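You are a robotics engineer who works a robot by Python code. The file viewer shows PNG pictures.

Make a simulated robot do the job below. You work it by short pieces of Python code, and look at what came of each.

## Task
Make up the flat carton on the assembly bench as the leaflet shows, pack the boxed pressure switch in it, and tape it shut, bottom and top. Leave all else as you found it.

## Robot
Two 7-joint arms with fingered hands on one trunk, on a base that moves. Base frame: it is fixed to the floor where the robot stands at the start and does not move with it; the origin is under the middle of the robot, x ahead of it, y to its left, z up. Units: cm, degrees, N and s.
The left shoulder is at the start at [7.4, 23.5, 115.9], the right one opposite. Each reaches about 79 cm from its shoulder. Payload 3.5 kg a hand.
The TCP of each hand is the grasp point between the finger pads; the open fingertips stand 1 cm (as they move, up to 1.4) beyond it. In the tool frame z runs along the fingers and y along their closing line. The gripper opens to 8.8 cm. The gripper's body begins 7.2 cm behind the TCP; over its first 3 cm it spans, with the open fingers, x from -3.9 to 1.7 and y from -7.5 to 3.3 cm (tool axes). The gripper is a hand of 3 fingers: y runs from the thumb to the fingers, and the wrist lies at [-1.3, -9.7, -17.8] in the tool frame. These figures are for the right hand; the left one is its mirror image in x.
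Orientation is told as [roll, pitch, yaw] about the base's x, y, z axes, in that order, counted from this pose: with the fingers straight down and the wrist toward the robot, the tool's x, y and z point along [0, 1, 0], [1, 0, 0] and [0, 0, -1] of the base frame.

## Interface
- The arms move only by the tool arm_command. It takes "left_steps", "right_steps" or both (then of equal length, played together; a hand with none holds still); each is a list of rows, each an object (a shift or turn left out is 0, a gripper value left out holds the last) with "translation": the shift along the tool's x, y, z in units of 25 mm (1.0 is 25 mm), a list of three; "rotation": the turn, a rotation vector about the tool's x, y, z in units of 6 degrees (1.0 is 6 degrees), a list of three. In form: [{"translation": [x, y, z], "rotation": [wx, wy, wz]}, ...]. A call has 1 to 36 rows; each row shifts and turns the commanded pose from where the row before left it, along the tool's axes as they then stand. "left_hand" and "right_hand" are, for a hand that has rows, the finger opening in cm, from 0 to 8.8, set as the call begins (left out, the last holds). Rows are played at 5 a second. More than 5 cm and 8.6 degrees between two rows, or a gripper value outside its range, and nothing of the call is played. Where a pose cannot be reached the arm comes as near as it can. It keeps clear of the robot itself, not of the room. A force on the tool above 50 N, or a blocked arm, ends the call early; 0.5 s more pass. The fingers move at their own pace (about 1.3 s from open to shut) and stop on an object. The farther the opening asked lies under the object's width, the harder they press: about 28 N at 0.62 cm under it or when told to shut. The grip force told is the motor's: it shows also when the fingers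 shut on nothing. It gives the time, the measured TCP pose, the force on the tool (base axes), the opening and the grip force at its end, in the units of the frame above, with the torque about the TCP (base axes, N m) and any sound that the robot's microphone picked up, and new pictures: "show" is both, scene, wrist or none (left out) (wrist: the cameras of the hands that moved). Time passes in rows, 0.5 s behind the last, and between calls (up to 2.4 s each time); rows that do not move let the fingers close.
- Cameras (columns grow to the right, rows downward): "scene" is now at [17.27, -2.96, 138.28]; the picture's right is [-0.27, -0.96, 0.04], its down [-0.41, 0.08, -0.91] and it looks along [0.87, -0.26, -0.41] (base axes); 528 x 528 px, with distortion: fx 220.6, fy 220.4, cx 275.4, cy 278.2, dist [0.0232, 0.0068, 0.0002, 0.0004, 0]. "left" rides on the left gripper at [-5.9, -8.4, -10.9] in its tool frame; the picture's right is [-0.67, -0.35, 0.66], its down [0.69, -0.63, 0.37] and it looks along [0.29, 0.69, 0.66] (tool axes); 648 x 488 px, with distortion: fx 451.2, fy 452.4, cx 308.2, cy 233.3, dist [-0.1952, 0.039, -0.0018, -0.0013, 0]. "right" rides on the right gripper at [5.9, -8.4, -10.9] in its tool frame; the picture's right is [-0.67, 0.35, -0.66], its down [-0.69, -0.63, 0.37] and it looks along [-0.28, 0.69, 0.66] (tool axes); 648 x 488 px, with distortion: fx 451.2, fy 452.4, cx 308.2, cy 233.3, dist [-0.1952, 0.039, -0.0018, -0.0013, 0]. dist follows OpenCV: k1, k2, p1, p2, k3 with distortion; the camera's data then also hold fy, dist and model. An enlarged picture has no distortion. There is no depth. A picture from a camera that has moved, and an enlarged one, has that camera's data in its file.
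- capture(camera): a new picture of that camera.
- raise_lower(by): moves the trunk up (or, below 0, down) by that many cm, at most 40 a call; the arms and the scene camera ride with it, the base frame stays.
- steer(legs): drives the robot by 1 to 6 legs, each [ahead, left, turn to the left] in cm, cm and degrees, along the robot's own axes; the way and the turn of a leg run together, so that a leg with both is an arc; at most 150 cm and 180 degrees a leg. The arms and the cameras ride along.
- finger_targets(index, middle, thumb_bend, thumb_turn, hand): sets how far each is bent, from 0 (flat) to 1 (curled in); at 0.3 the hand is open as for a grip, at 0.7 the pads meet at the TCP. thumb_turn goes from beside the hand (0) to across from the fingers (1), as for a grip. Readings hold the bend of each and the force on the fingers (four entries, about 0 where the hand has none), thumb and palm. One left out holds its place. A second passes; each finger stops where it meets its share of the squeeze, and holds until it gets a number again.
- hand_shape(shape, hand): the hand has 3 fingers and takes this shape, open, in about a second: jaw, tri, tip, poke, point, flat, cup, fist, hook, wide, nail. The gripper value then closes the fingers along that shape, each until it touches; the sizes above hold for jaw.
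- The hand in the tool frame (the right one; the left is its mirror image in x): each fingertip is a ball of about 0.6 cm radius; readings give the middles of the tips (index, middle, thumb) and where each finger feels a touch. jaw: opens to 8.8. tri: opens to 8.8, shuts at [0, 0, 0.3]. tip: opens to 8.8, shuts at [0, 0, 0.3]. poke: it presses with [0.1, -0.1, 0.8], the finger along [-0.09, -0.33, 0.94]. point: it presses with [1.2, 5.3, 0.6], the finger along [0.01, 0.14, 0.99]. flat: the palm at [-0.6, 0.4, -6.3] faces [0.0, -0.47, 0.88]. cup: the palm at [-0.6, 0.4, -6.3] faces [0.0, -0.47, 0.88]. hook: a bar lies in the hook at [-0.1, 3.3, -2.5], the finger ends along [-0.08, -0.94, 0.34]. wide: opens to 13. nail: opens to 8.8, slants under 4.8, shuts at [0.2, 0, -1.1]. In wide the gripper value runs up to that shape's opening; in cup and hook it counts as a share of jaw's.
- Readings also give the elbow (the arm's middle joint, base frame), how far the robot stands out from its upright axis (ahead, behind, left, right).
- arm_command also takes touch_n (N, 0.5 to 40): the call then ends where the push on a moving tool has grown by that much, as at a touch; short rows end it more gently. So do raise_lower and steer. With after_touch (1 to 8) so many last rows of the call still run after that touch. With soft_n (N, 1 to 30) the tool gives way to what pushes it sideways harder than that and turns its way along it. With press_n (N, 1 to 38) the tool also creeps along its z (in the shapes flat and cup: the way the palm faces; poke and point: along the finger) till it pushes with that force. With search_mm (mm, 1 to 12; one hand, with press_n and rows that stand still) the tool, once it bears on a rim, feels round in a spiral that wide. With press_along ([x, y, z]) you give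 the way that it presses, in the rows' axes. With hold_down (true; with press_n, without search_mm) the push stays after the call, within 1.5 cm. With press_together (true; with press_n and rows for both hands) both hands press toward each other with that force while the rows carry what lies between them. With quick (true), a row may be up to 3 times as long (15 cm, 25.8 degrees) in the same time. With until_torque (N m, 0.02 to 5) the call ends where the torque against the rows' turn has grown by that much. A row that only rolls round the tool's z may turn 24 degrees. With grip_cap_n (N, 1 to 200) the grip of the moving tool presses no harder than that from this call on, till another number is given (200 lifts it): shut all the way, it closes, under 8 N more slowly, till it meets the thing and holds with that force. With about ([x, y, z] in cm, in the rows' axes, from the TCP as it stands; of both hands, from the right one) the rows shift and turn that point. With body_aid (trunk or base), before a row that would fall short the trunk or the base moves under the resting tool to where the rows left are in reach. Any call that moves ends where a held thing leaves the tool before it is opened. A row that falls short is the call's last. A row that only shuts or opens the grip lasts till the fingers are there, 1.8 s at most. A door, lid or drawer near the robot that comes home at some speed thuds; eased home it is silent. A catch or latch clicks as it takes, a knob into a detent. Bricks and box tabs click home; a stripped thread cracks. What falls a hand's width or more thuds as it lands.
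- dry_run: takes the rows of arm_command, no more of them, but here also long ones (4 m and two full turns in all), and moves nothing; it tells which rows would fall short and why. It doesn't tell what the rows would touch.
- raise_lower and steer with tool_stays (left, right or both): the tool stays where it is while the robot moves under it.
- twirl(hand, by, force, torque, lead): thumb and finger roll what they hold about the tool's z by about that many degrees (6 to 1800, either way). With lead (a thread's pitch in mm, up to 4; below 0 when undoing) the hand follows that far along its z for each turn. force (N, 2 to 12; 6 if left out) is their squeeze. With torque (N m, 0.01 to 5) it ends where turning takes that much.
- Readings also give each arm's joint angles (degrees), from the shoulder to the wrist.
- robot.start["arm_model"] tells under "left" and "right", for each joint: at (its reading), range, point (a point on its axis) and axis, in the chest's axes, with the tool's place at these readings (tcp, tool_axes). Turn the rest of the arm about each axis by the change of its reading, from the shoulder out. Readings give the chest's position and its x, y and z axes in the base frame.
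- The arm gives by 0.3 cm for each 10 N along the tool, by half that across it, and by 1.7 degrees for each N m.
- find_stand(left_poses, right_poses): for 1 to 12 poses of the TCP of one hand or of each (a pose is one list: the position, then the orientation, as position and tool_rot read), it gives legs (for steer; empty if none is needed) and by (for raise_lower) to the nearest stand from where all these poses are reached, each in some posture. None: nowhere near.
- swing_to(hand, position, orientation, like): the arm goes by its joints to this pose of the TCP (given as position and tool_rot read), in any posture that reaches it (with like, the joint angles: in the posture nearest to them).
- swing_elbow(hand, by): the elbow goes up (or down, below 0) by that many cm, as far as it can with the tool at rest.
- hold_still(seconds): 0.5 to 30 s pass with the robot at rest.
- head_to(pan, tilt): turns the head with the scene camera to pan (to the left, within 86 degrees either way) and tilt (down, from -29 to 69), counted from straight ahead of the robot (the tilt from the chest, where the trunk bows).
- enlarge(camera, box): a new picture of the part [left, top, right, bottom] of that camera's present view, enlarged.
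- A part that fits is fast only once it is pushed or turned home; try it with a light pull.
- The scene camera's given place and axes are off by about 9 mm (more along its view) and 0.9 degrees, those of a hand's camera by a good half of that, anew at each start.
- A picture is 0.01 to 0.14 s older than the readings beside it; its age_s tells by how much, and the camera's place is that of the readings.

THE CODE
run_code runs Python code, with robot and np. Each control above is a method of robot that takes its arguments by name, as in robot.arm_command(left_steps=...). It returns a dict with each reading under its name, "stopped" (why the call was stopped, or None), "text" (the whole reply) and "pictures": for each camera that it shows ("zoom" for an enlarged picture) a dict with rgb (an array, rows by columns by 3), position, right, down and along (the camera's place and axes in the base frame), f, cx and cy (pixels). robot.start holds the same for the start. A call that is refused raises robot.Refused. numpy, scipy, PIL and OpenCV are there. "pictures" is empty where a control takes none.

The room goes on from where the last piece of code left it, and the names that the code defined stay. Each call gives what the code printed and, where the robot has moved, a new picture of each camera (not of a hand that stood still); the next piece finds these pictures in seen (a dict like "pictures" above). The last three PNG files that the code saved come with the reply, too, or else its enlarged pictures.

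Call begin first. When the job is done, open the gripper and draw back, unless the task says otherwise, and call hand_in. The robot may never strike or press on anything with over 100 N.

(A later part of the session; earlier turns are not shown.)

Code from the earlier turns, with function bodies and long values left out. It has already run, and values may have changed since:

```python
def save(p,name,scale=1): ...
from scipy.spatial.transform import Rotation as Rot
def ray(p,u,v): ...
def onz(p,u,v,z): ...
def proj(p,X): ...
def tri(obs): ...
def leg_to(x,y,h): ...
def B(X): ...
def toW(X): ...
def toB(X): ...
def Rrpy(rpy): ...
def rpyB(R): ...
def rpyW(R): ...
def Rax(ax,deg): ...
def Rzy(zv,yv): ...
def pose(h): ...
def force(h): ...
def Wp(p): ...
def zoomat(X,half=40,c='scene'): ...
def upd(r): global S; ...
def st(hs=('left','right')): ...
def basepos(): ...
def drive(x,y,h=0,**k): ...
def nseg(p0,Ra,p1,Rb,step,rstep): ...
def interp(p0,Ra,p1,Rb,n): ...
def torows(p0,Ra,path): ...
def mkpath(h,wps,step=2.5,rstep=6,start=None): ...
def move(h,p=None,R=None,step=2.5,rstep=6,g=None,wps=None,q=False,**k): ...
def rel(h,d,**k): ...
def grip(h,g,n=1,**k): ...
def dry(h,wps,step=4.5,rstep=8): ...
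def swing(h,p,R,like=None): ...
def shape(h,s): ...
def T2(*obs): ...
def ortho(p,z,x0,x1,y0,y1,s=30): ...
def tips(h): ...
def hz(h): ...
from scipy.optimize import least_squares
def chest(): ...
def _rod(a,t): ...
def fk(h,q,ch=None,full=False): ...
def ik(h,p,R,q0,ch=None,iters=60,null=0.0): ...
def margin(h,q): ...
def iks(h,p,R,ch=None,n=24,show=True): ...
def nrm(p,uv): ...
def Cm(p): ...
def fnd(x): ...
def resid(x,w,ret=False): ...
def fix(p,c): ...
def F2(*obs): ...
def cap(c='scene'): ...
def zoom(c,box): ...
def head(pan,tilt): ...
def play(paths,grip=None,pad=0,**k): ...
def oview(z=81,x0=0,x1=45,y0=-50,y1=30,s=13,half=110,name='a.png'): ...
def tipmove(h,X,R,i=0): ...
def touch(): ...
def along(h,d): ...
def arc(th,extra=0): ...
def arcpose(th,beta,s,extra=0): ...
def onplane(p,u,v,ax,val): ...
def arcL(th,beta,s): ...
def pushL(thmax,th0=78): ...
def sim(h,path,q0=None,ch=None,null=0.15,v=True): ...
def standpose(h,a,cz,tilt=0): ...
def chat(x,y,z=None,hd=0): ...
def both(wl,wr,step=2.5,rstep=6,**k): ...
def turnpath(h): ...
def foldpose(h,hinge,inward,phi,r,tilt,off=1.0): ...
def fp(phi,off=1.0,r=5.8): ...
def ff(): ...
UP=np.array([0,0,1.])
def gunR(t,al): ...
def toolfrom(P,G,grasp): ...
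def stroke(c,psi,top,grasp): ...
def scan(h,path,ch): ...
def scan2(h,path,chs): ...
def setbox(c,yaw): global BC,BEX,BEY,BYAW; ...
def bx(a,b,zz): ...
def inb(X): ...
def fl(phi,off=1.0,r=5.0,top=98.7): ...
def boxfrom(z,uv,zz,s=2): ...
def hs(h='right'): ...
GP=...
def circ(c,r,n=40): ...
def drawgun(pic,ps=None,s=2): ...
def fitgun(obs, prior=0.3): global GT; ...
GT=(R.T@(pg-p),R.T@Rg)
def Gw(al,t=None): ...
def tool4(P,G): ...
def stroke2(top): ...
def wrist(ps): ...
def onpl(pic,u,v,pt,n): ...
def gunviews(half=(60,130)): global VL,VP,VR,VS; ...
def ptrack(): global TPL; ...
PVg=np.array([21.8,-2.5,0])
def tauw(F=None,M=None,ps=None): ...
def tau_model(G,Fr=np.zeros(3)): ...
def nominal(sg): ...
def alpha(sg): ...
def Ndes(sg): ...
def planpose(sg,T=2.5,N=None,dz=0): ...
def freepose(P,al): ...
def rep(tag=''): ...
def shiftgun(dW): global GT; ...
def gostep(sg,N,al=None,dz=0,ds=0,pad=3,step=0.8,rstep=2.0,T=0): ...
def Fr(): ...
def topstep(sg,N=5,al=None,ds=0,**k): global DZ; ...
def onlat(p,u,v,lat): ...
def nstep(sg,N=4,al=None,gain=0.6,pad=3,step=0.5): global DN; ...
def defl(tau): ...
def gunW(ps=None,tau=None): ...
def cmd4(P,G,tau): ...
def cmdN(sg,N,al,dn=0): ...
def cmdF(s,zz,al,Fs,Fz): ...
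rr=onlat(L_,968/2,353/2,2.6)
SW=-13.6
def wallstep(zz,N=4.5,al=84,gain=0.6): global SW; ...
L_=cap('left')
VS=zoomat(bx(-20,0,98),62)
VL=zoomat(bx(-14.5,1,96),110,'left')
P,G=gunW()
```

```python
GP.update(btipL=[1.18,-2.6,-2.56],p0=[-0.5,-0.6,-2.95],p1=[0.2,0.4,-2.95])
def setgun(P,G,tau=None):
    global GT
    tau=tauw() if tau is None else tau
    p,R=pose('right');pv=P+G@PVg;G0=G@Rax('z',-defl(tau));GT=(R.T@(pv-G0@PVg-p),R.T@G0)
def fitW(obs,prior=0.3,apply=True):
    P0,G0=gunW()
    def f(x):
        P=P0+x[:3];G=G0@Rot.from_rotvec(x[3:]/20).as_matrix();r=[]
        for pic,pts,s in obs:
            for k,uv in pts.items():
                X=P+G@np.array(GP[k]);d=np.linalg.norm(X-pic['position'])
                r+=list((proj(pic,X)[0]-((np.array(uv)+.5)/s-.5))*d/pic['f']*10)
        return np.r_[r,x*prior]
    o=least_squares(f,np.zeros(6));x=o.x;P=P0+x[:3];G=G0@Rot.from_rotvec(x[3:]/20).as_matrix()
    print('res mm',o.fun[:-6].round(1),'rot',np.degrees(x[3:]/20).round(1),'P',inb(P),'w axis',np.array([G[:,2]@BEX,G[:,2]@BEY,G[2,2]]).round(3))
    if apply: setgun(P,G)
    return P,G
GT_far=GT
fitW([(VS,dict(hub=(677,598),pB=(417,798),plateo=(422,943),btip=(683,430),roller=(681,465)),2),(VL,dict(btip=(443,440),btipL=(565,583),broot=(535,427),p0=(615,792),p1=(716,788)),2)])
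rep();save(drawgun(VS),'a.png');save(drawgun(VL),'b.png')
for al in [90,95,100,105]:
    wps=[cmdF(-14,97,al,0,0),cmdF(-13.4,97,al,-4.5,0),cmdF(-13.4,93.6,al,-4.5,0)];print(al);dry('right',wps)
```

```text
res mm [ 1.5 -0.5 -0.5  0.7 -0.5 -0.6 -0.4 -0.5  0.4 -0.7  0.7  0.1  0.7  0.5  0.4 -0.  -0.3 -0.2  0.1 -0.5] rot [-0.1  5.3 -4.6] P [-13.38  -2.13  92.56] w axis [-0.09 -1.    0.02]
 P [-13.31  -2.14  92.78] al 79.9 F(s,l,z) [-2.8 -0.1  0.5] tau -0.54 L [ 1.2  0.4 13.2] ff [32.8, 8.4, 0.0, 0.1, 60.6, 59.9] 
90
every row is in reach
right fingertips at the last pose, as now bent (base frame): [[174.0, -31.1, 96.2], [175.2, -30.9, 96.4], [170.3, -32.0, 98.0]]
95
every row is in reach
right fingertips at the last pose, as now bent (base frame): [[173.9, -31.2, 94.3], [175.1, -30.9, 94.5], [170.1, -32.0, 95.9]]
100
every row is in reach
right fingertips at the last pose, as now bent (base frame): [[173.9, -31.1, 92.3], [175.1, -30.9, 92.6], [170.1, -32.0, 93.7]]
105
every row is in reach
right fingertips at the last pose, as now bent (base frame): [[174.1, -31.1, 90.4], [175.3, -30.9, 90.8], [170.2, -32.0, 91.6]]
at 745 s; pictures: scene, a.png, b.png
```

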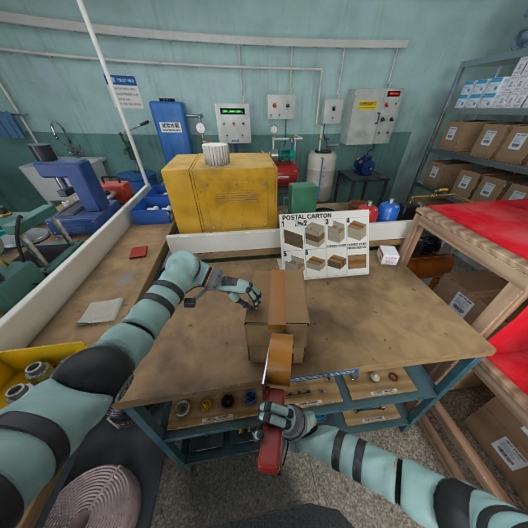

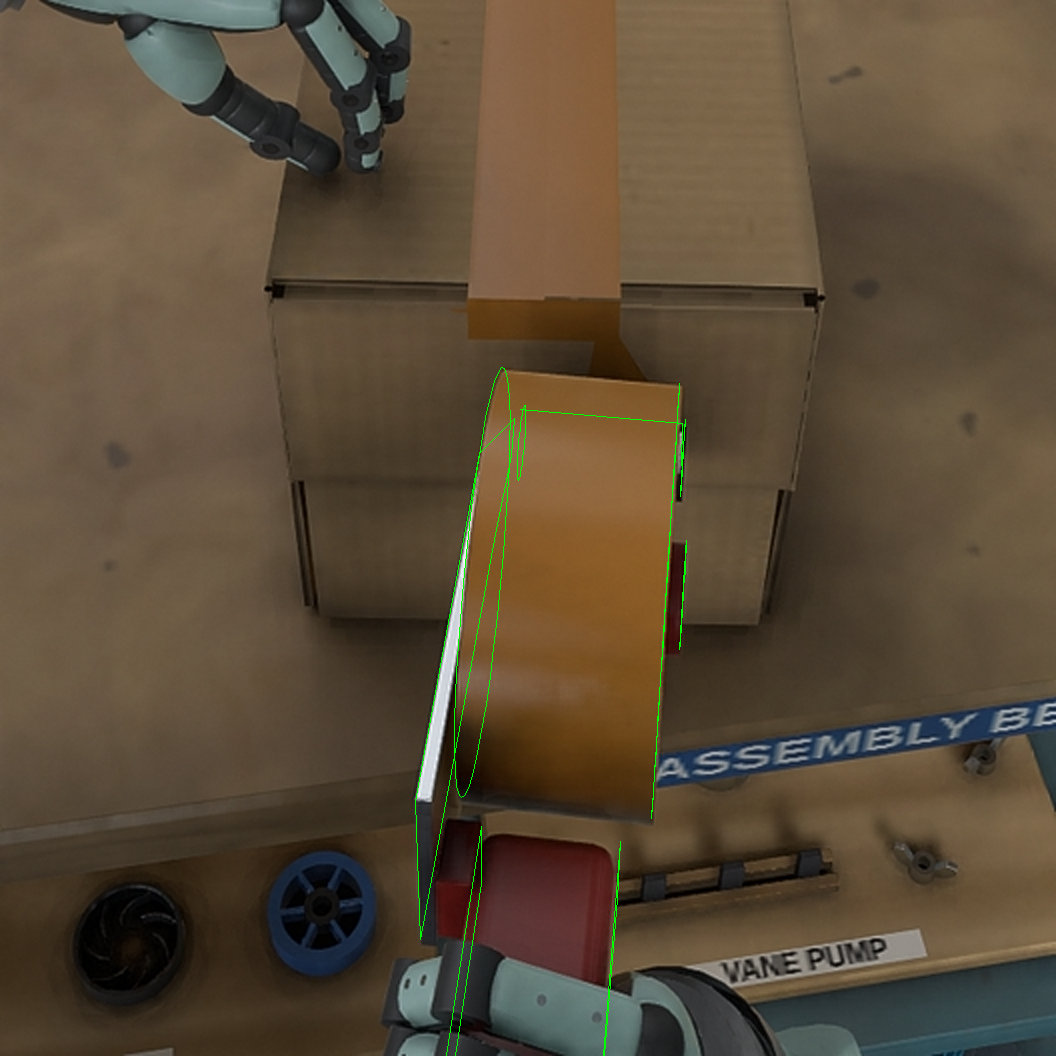

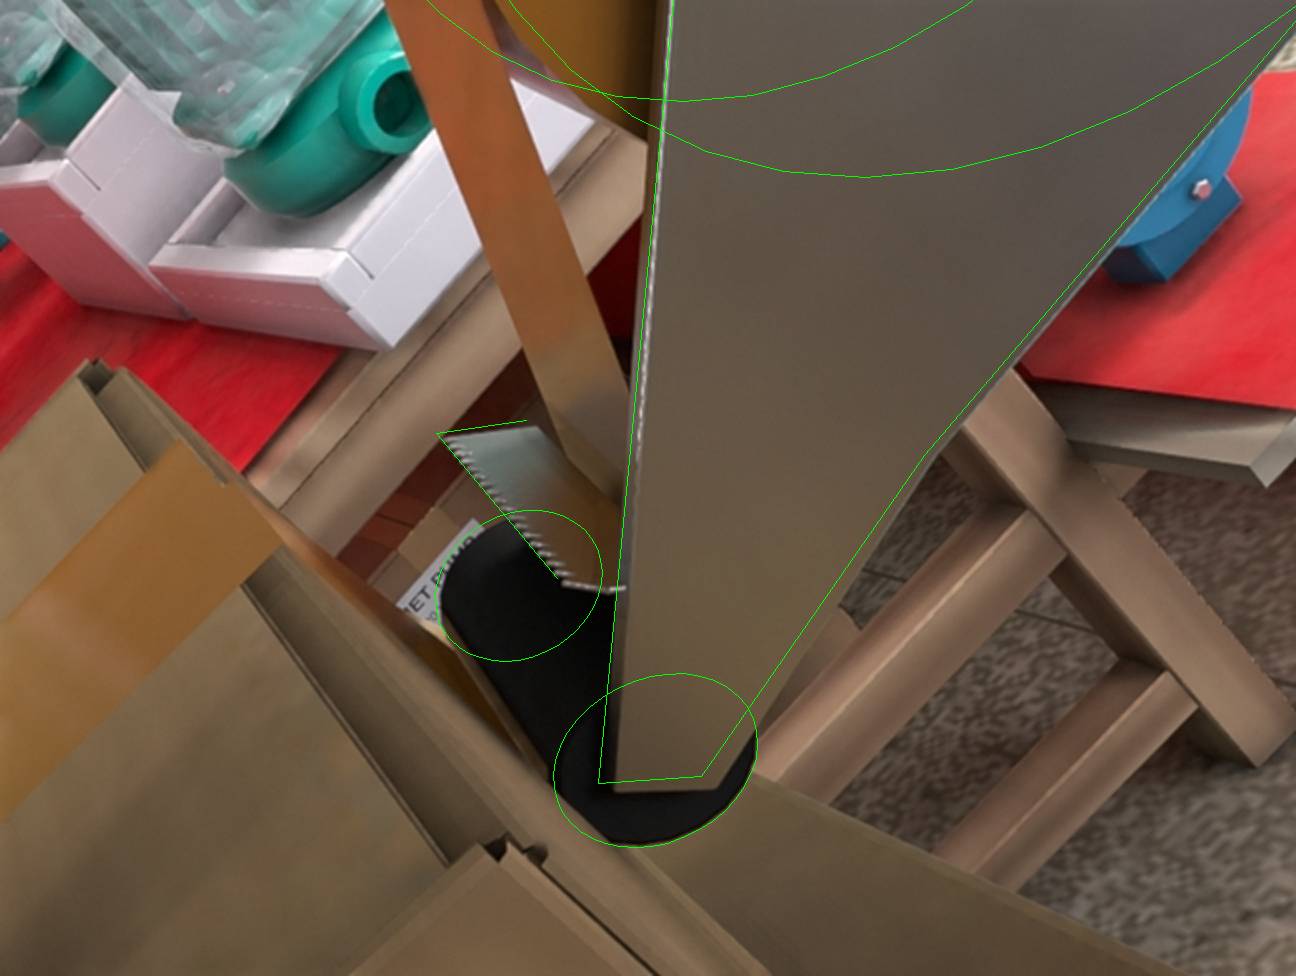

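```python
LAT=-2.1
P,G=gunW()
rel('right',-0.8*BEX,pad=2,q=True);rep()
LAT=-0.15
move('right',*cmdF(-14.2,97.0,90,0,0),step=0.8,rstep=2,q=True,pad=3);rep()
VS=zoomat(bx(-20,0,98),62);VL=zoomat(bx(-14.5,1,97),110,'left')
save(drawgun(VS),'a.png');save(drawgun(VL),'b.png')
```

```text
P [-13.73  -2.1   94.12] al 83.5 F(s,l,z) [-0.5 -0.4  0.1] tau -0.36 L [ 0.5  0.2 12.5] ff [32.1, 8.2, 0.0, 0.1, 58.7, 58.6] 
 P [-14.2   -0.11  97.12] al 90.2 F(s,l,z) [-0.6  0.2  0.2] tau -0.40 L [ 0.2 -0.9 11.7] ff [31.8, 8.2, 0.1, 0.1, 58.8, 58.4]
at 748 s; pictures: scene, right, a.png, b.png
```

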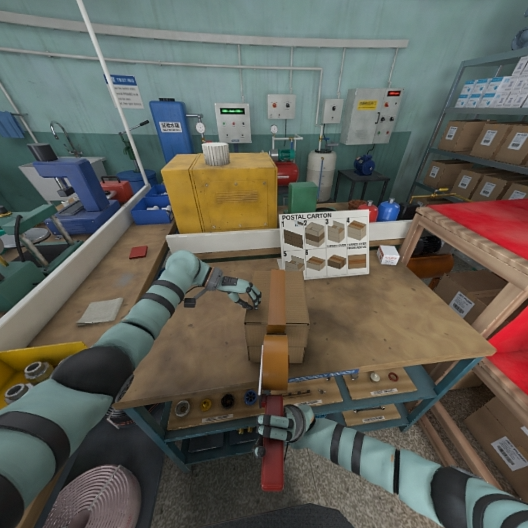

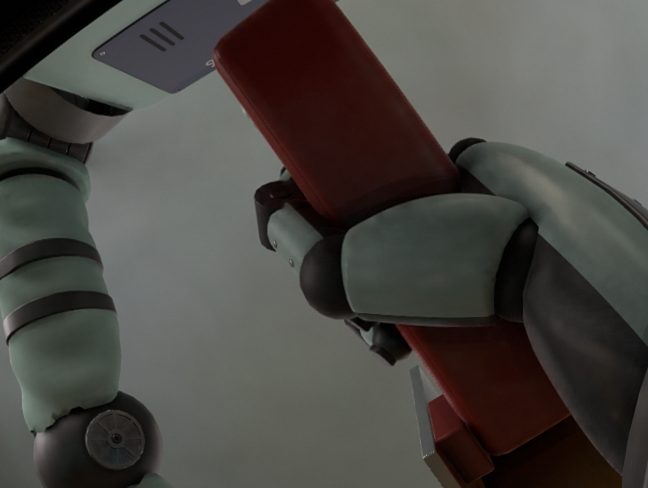

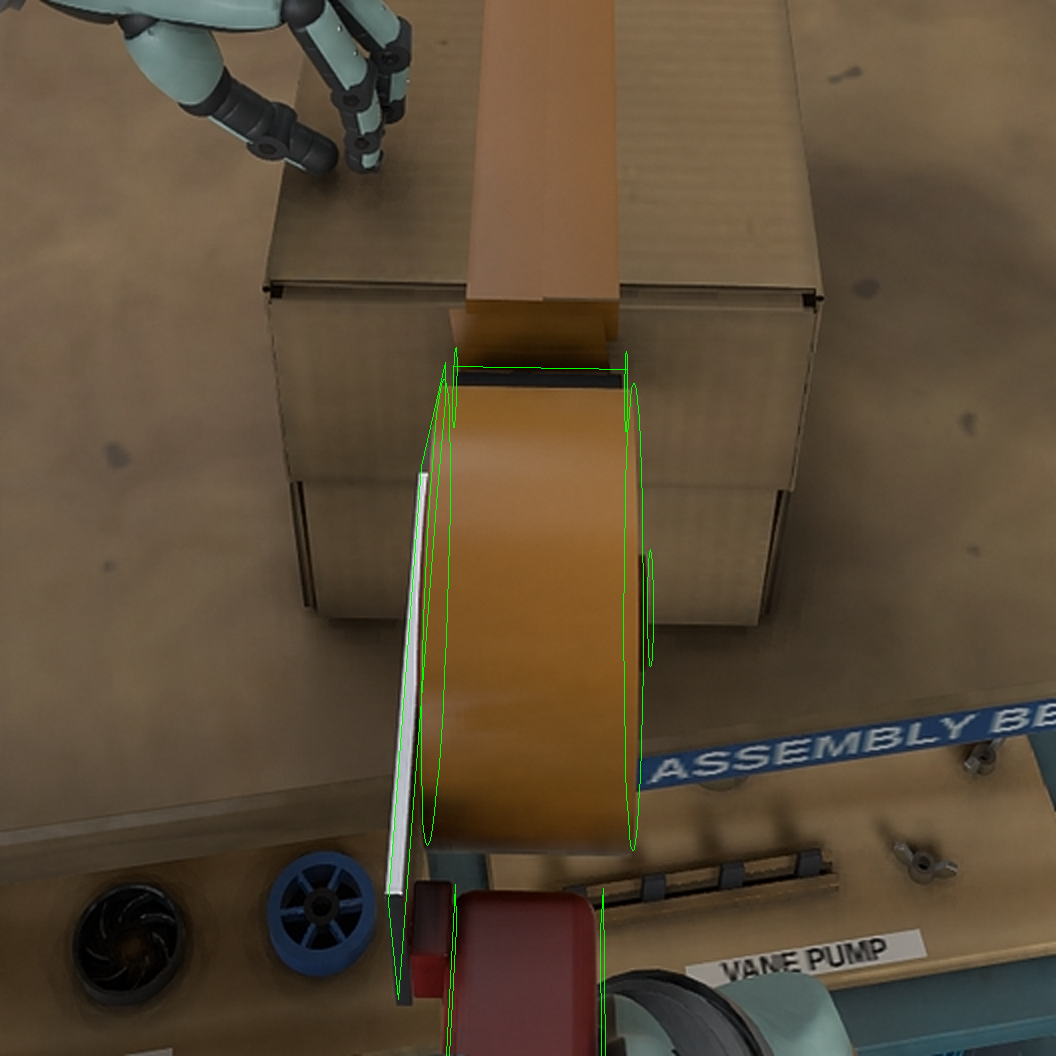

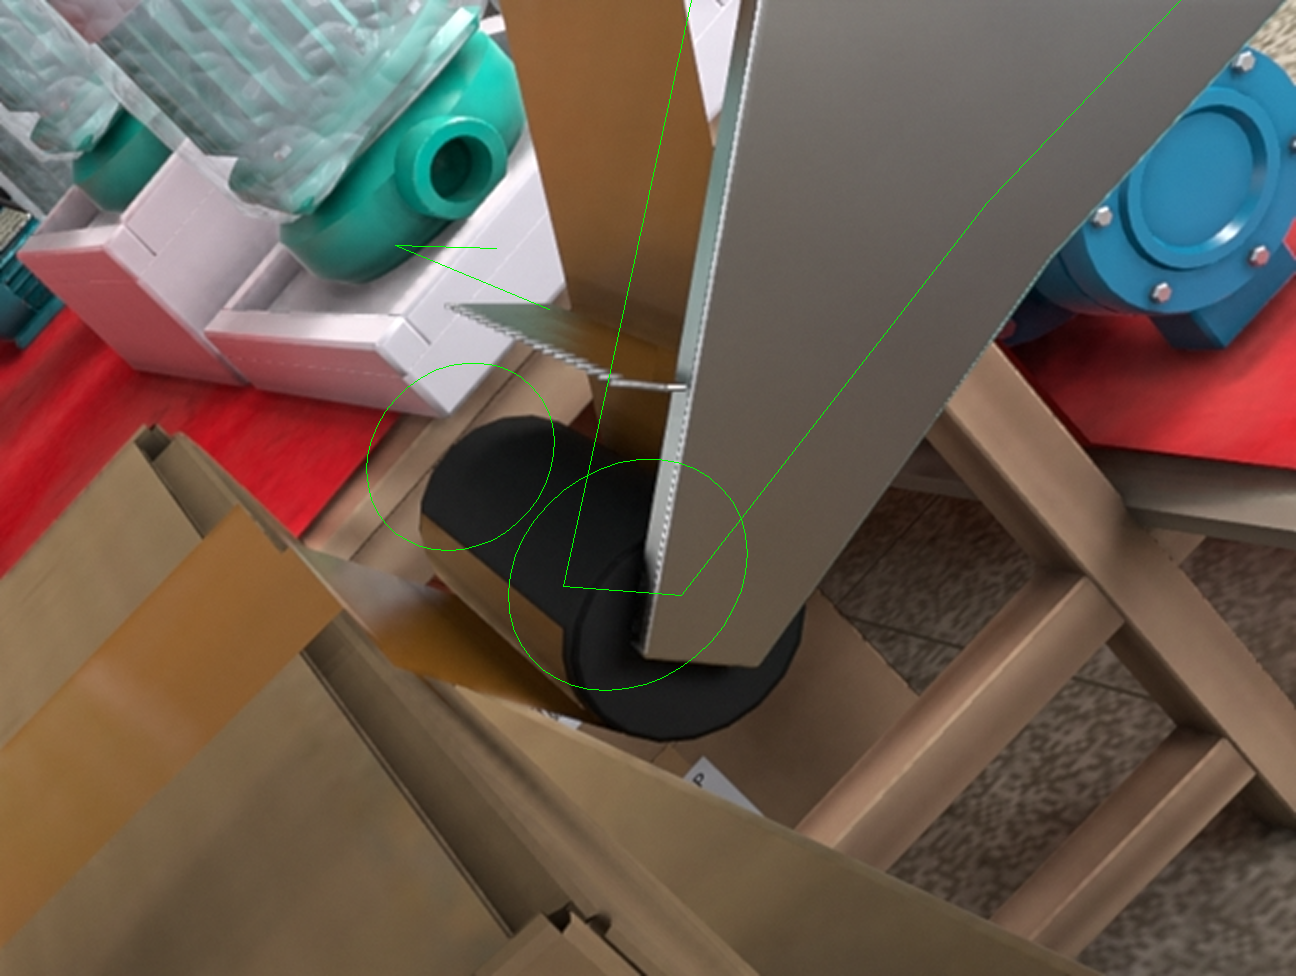

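```python
fitW([(VS,dict(hub=(643,610),pB=(388,893),plateo=(399,1003)),2),(VL,dict(btip=(446,307),btipL=(610,381),p0=(645,657),p1=(757,666)),2)])
SW=-13.45
for i in range(5):
    wallstep(97.2,N=5,al=92)
    if Fr()[0]<-4: break
for zz in [96.5,95.8]: wallstep(zz,N=5,al=92)
VS=zoomat(bx(-12,0,96),35);VL=zoomat(bx(-14.5,1,97),110,'left')
save(drawgun(VS),'a.png');save(drawgun(VL),'b.png')
```

```text
res mm [ 0.3 -0.3 -0.   0.4 -0.3 -0.3 -0.1  0.3  0.8  0.5 -0.6 -0.3  0.1 -0.5] rot [ 0.1 -0.7 -2.5] P [-14.23   0.11  96.12] w axis [ 0.01 -1.    0.  ]
(97.2, -13.45) P [-13.47  -0.22  98.07] al 94.1 F(s,l,z) [0.3 0.1 0.3] tau -0.37 L [ 0.1  0.6 13.6] ff [31.7, 8.1, 0.1, 0.0, 58.7, 58.0] 
(97.2, np.float64(-13.25)) P [-13.26  -0.22  97.95] al 94.2 F(s,l,z) [-2.7  0.   0.4] tau -0.35 L [-0.1 -0.2 13.7] ff [31.7, 8.4, 0.0, 0.0, 58.0, 58.0] 
(97.2, np.float64(-13.16)) P [-13.1   -0.28  97.59] al 93.1 F(s,l,z) [-5.5 -0.   0.4] tau -0.42 L [ 0.2  0.7 13.9] ff [31.7, 8.8, 0.0, 0.1, 58.1, 58.3] 
(96.5, np.float64(-13.18)) P [-13.04   0.11  97.34] al 94.2 F(s,l,z) [-2.7  0.   0.8] tau -0.37 L [ 0.7 -0.  12.4] ff [31.2, 8.5, 0.0, 0.1, 58.3, 57.7] 
(95.8, np.float64(-13.09)) P [-13.17  -0.13  95.93] al 92.4 F(s,l,z) [-4.3 -0.1  0.7] tau -0.47 L [ 1.1  0.5 13.1] ff [31.1, 8.6, 0.1, 0.1, 57.9, 57.7]
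at 754 s; pictures: scene, right, a.png, b.png
```

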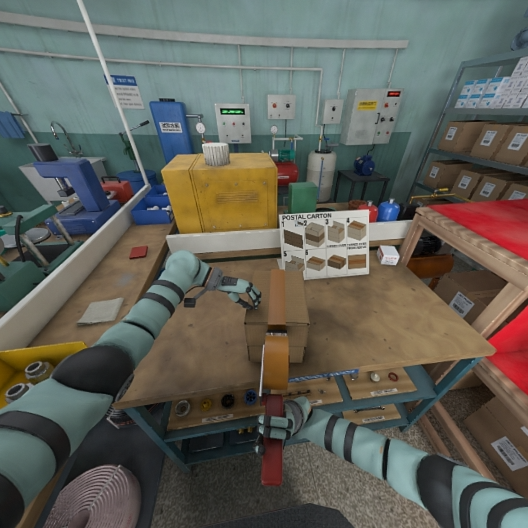

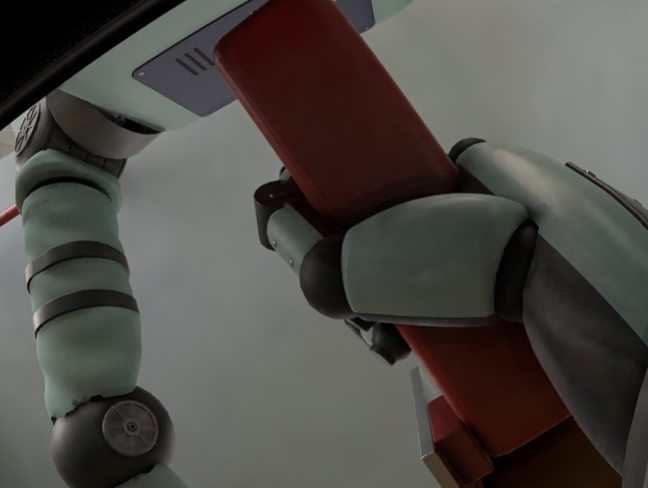

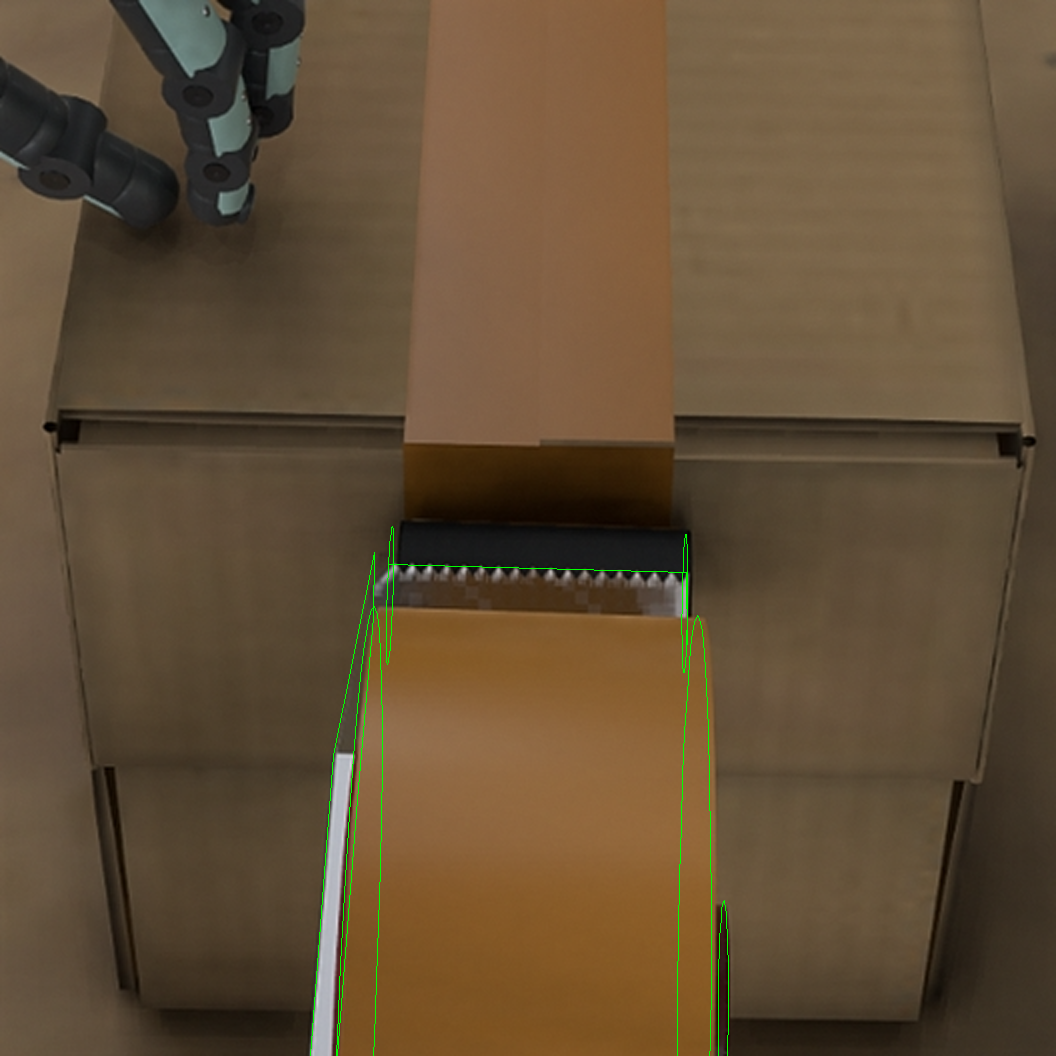

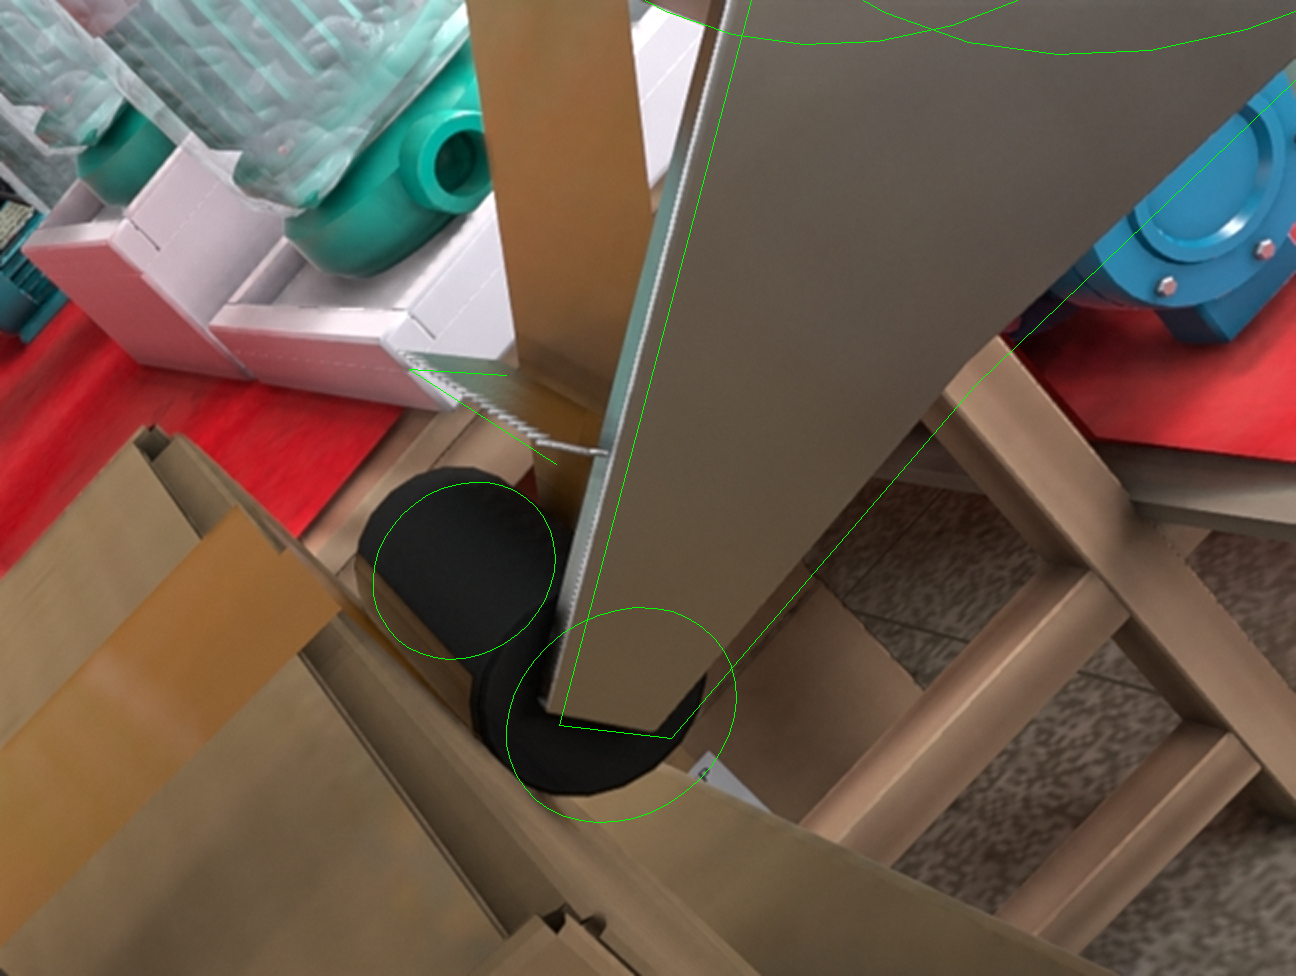

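```python
SW=-13.08
for zz in [95.1,94.4,93.8,93.3]: wallstep(zz,N=5,al=92,gain=0.8)
VS=zoomat(bx(-12,0,96),35);VL=zoomat(bx(-14.5,1,95),110,'left')
save(drawgun(VS),'a.png');save(drawgun(VL),'b.png')
```

```text
(95.1, -13.08) P [-13.14  -0.37  95.8 ] al 94.1 F(s,l,z) [-6.2 -0.2  0.6] tau -0.37 L [ 1.7  0.7 13. ] ff [31.0, 8.6, 0.0, 0.0, 57.3, 57.3] 
(94.4, np.float64(-13.14)) P [-12.99   0.06  95.06] al 93.0 F(s,l,z) [-5.7 -0.4  1. ] tau -0.41 L [ 2.7  0.7 12.4] ff [31.0, 8.4, 0.0, 0.0, 57.9, 57.3] 
(93.8, np.float64(-13.18)) P [-13.06  -0.24  94.45] al 94.1 F(s,l,z) [-0.7 -0.2  0. ] tau -0.39 L [ 2.6  1.  13.4] ff [30.4, 8.2, 0.0, 0.1, 58.6, 57.1] 
(93.3, np.float64(-12.98)) P [-13.11  -0.22  93.76] al 93.1 F(s,l,z) [-3.7  0.1  0.5] tau -0.42 L [ 3.2  0.6 13.1] ff [30.7, 8.4, 0.1, 0.1, 57.8, 57.0]
at 759 s; pictures: scene, right, a.png, b.png
```

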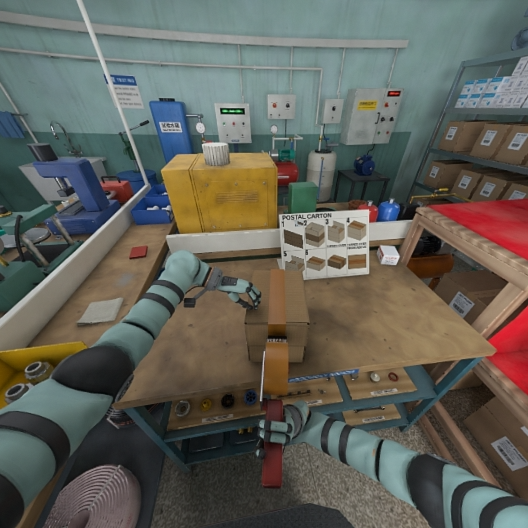

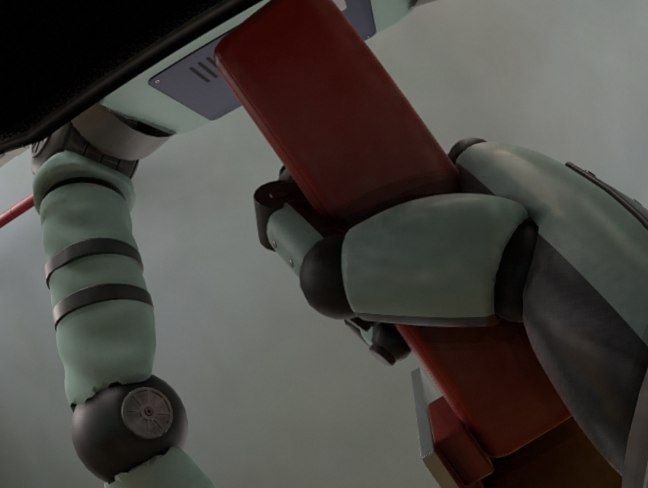

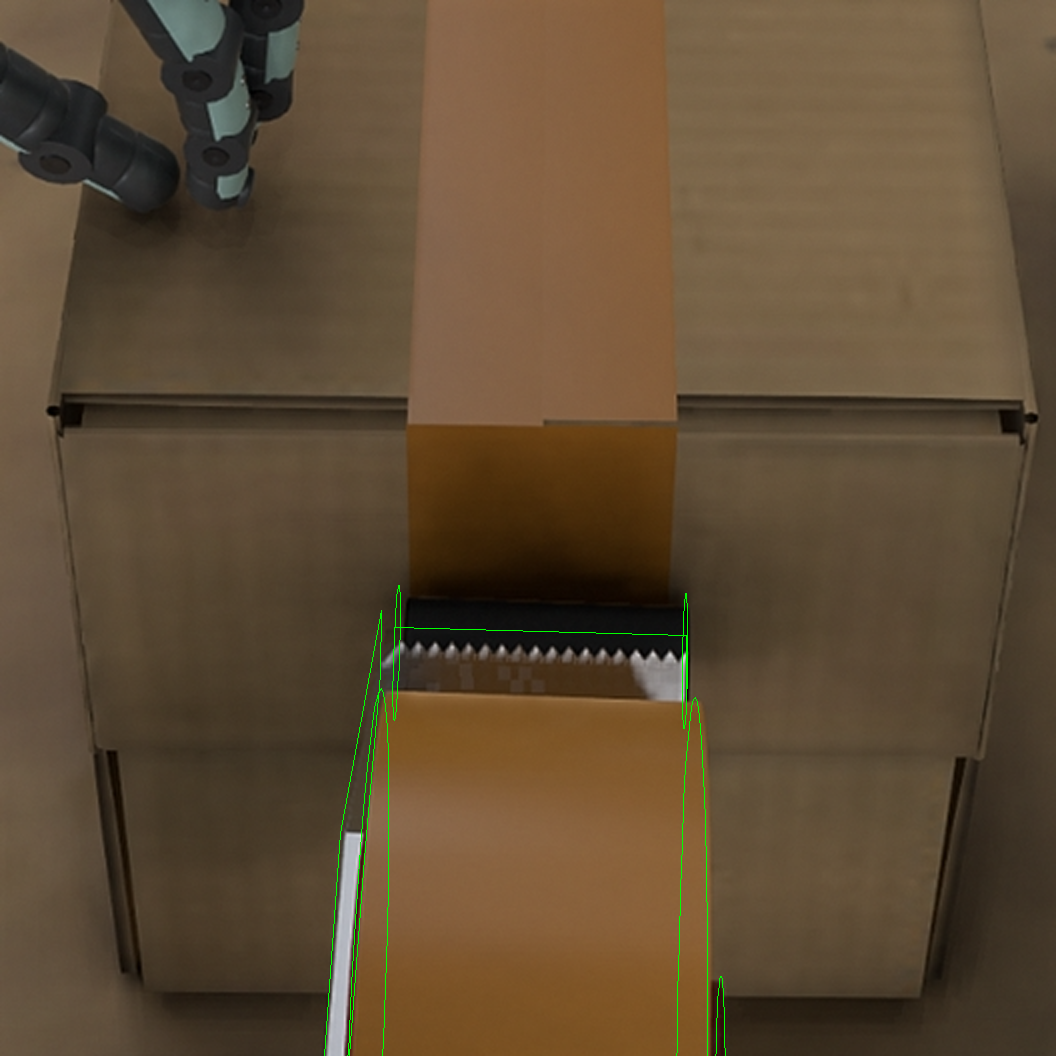

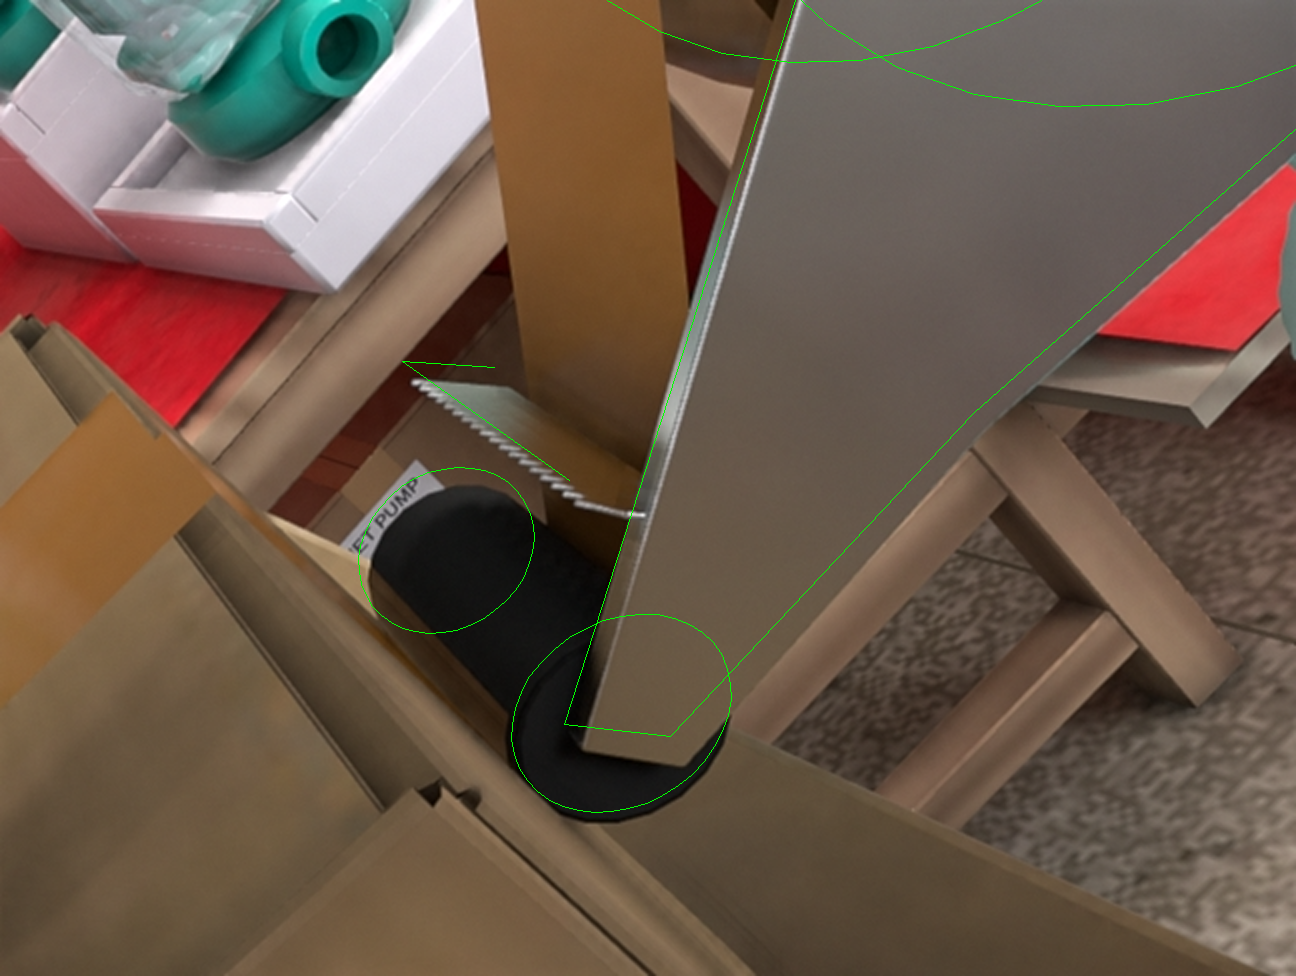

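```python
setbox((BC+0.3*BEX)[:2],BYAW)
shiftgun(-0.3*UP)
move('right',*cmdF(-14.1,92.8,88,0,0),step=0.6,rstep=2,q=True,pad=2);rep()
move('right',wps=[cmdF(-14.3,92.6,al,0,0) for al in [80,72,64,56]],step=1.2,rstep=3,q=True,pad=3);rep()
VS=zoomat(bx(-16,0,99),62);VL=zoomat(bx(-14.5,1,95),110,'left')
save(drawgun(VS),'a.png');save(drawgun(VL),'b.png')
```

```text
box [17.23 11.34  0.  ] -9.103934733940255
 P [-13.81  -0.1   93.18] al 88.5 F(s,l,z) [ 0.  -0.1  0.5] tau -0.40 L [ 2.3  0.7 13.4] ff [30.2, 8.2, 0.0, 0.0, 58.6, 56.8] 
 P [-14.16   0.13  92.6 ] al 56.6 F(s,l,z) [0.4 0.3 0.4] tau -0.38 L [ 1.7  0.5 13.4] ff [28.9, 7.9, 0.0, 0.0, 57.3, 54.7]
at 764 s; pictures: scene, right, a.png, b.png
```

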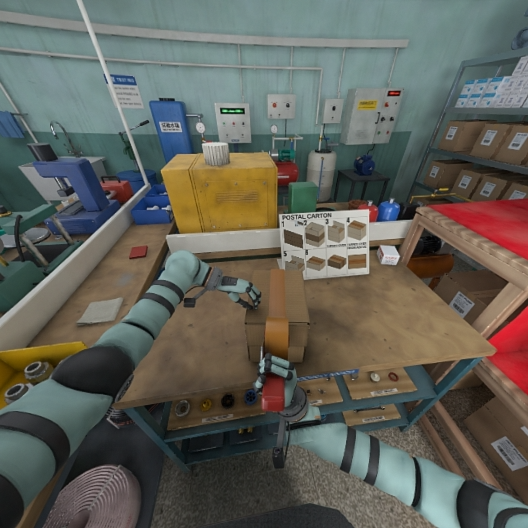

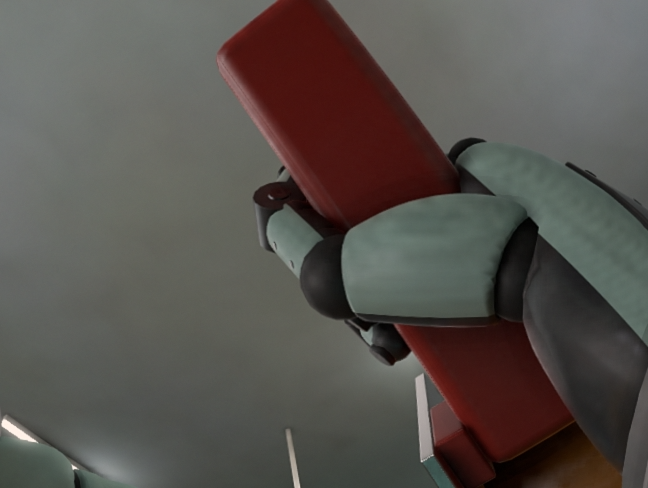

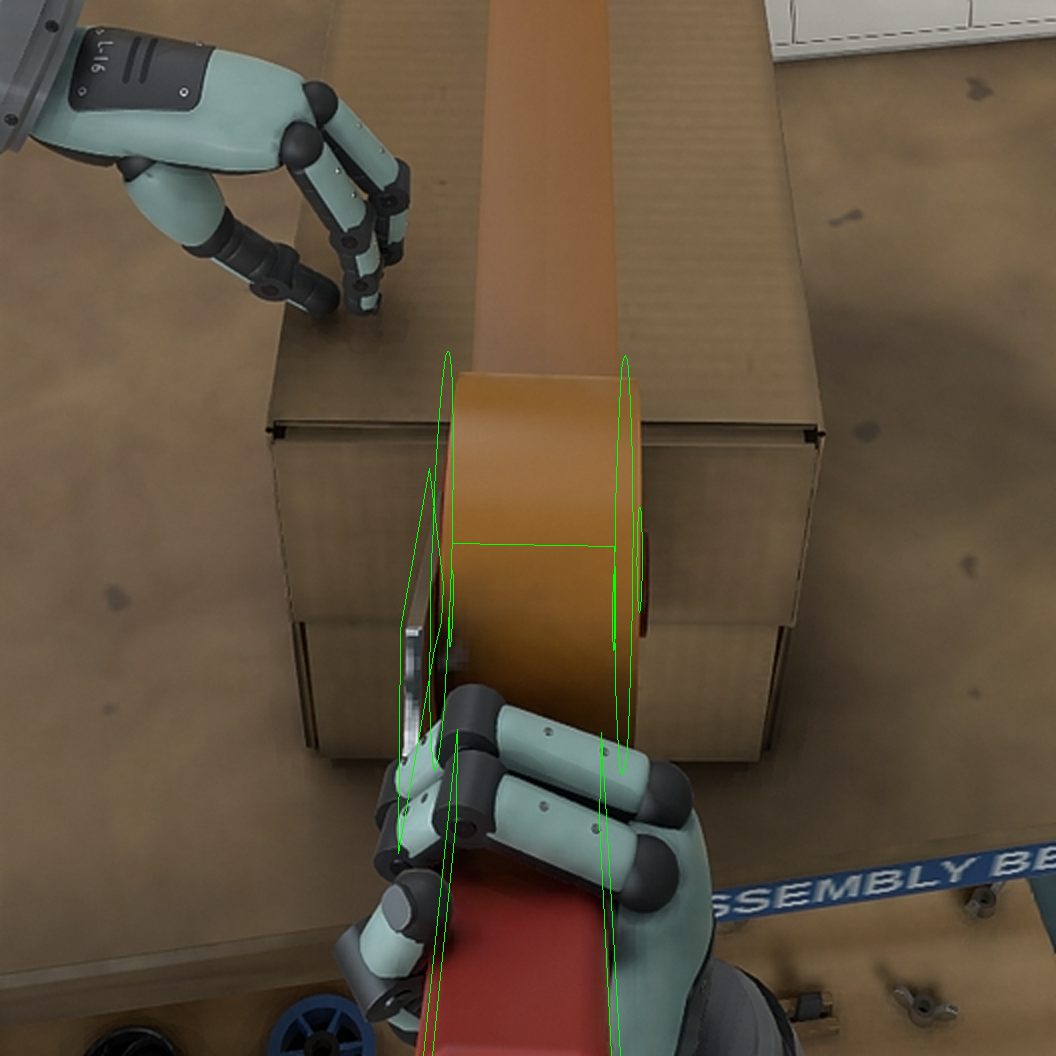

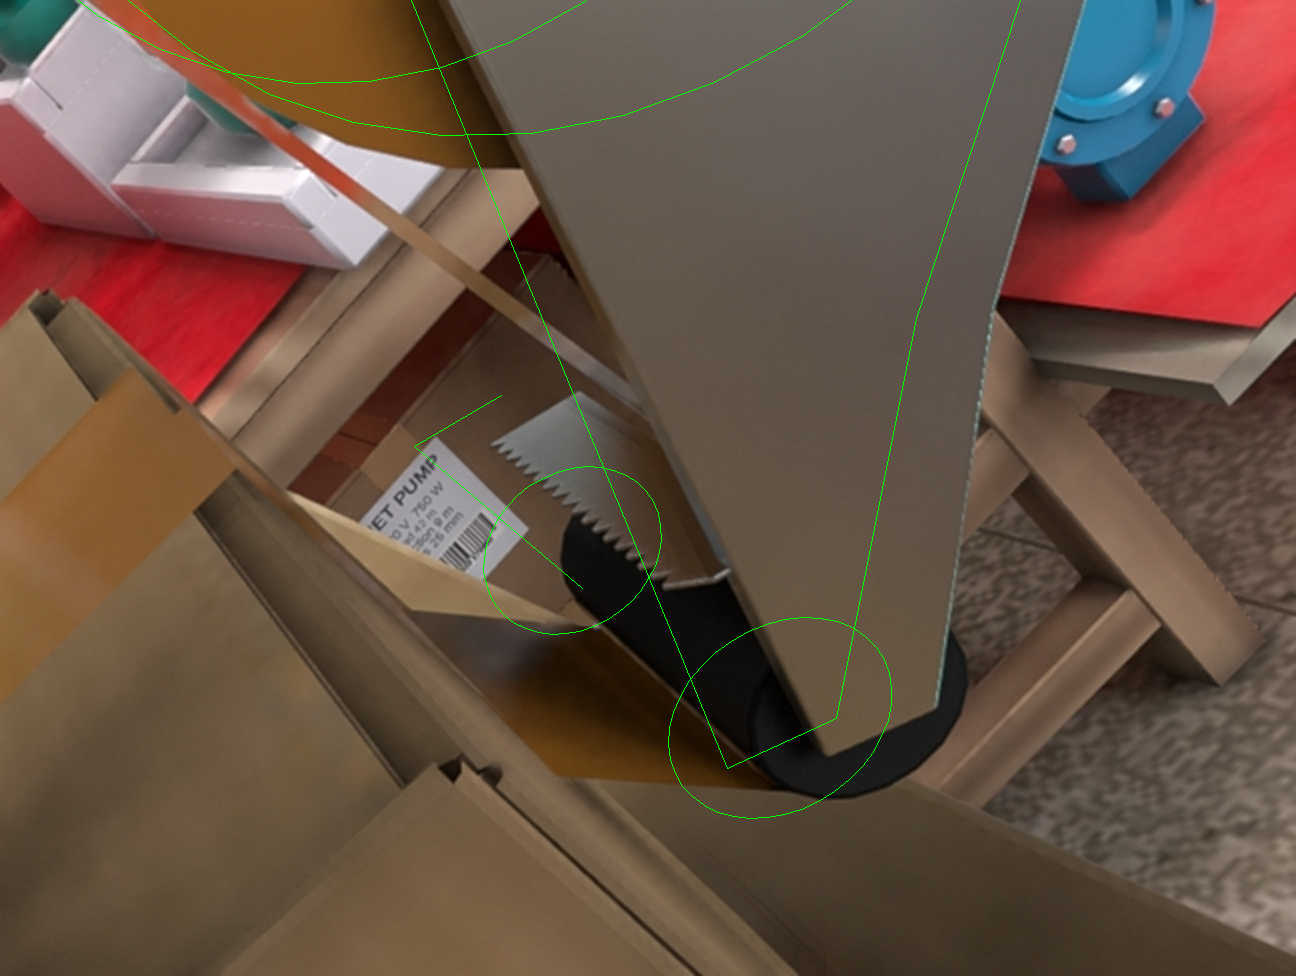

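```python
fitW([(VS,dict(hub=(645,584),pB=(405,628)),2),(VL,dict(btip=(493,444),btipL=(665,586),broot=(580,391),p0=(828,755),p1=(936,706)),2)])
def bl():
    P,G=gunW();return inb(P+G@[1.18,-2.6,0]).round(2)
for s_,al in [(-14.0,48),(-13.9,42),(-13.9,38)]:
    move('right',*cmdF(s_,92.8,al,0,0),step=0.8,rstep=2.5,q=True,pad=3);rep(al);print('blade',bl())
VL=zoomat(bx(-14.5,1,95),110,'left');save(drawgun(VL),'b.png')
```

```text
res mm [-0.1 -0.8  0.2  0.3  0.5 -0.1  0.6 -0.   0.3 -0.3 -0.7  0.3 -0.2 -0. ] rot [-1.4  0.5 -3.2] P [-15.01   0.03  91.78] w axis [-0.01 -1.   -0.02]
48 P [-14.29  -0.35  92.63] al 47.1 F(s,l,z) [ 0.  -0.   0.2] tau -0.41 L [ 1.5  0.6 13.5] ff [28.9, 7.9, 0.1, 0.0, 56.6, 54.2] 
blade [-13.38  -0.35  95.34]
42 P [-13.56  -0.22  92.95] al 43.1 F(s,l,z) [ 0.3 -0.4  0.4] tau -0.32 L [ 2.3  0.8 13.2] ff [28.8, 7.8, 0.0, 0.0, 55.9, 53.9] 
blade [-12.47  -0.22  95.59]
38 P [-13.96  -0.07  92.96] al 38.1 F(s,l,z) [0.3 0.2 0.4] tau -0.31 L [ 2.1  0.8 13.2] ff [28.7, 7.8, 0.0, 0.0, 55.5, 53.6] 
blade [-12.65  -0.08  95.5 ]
at 769 s; pictures: scene, right, b.png
```

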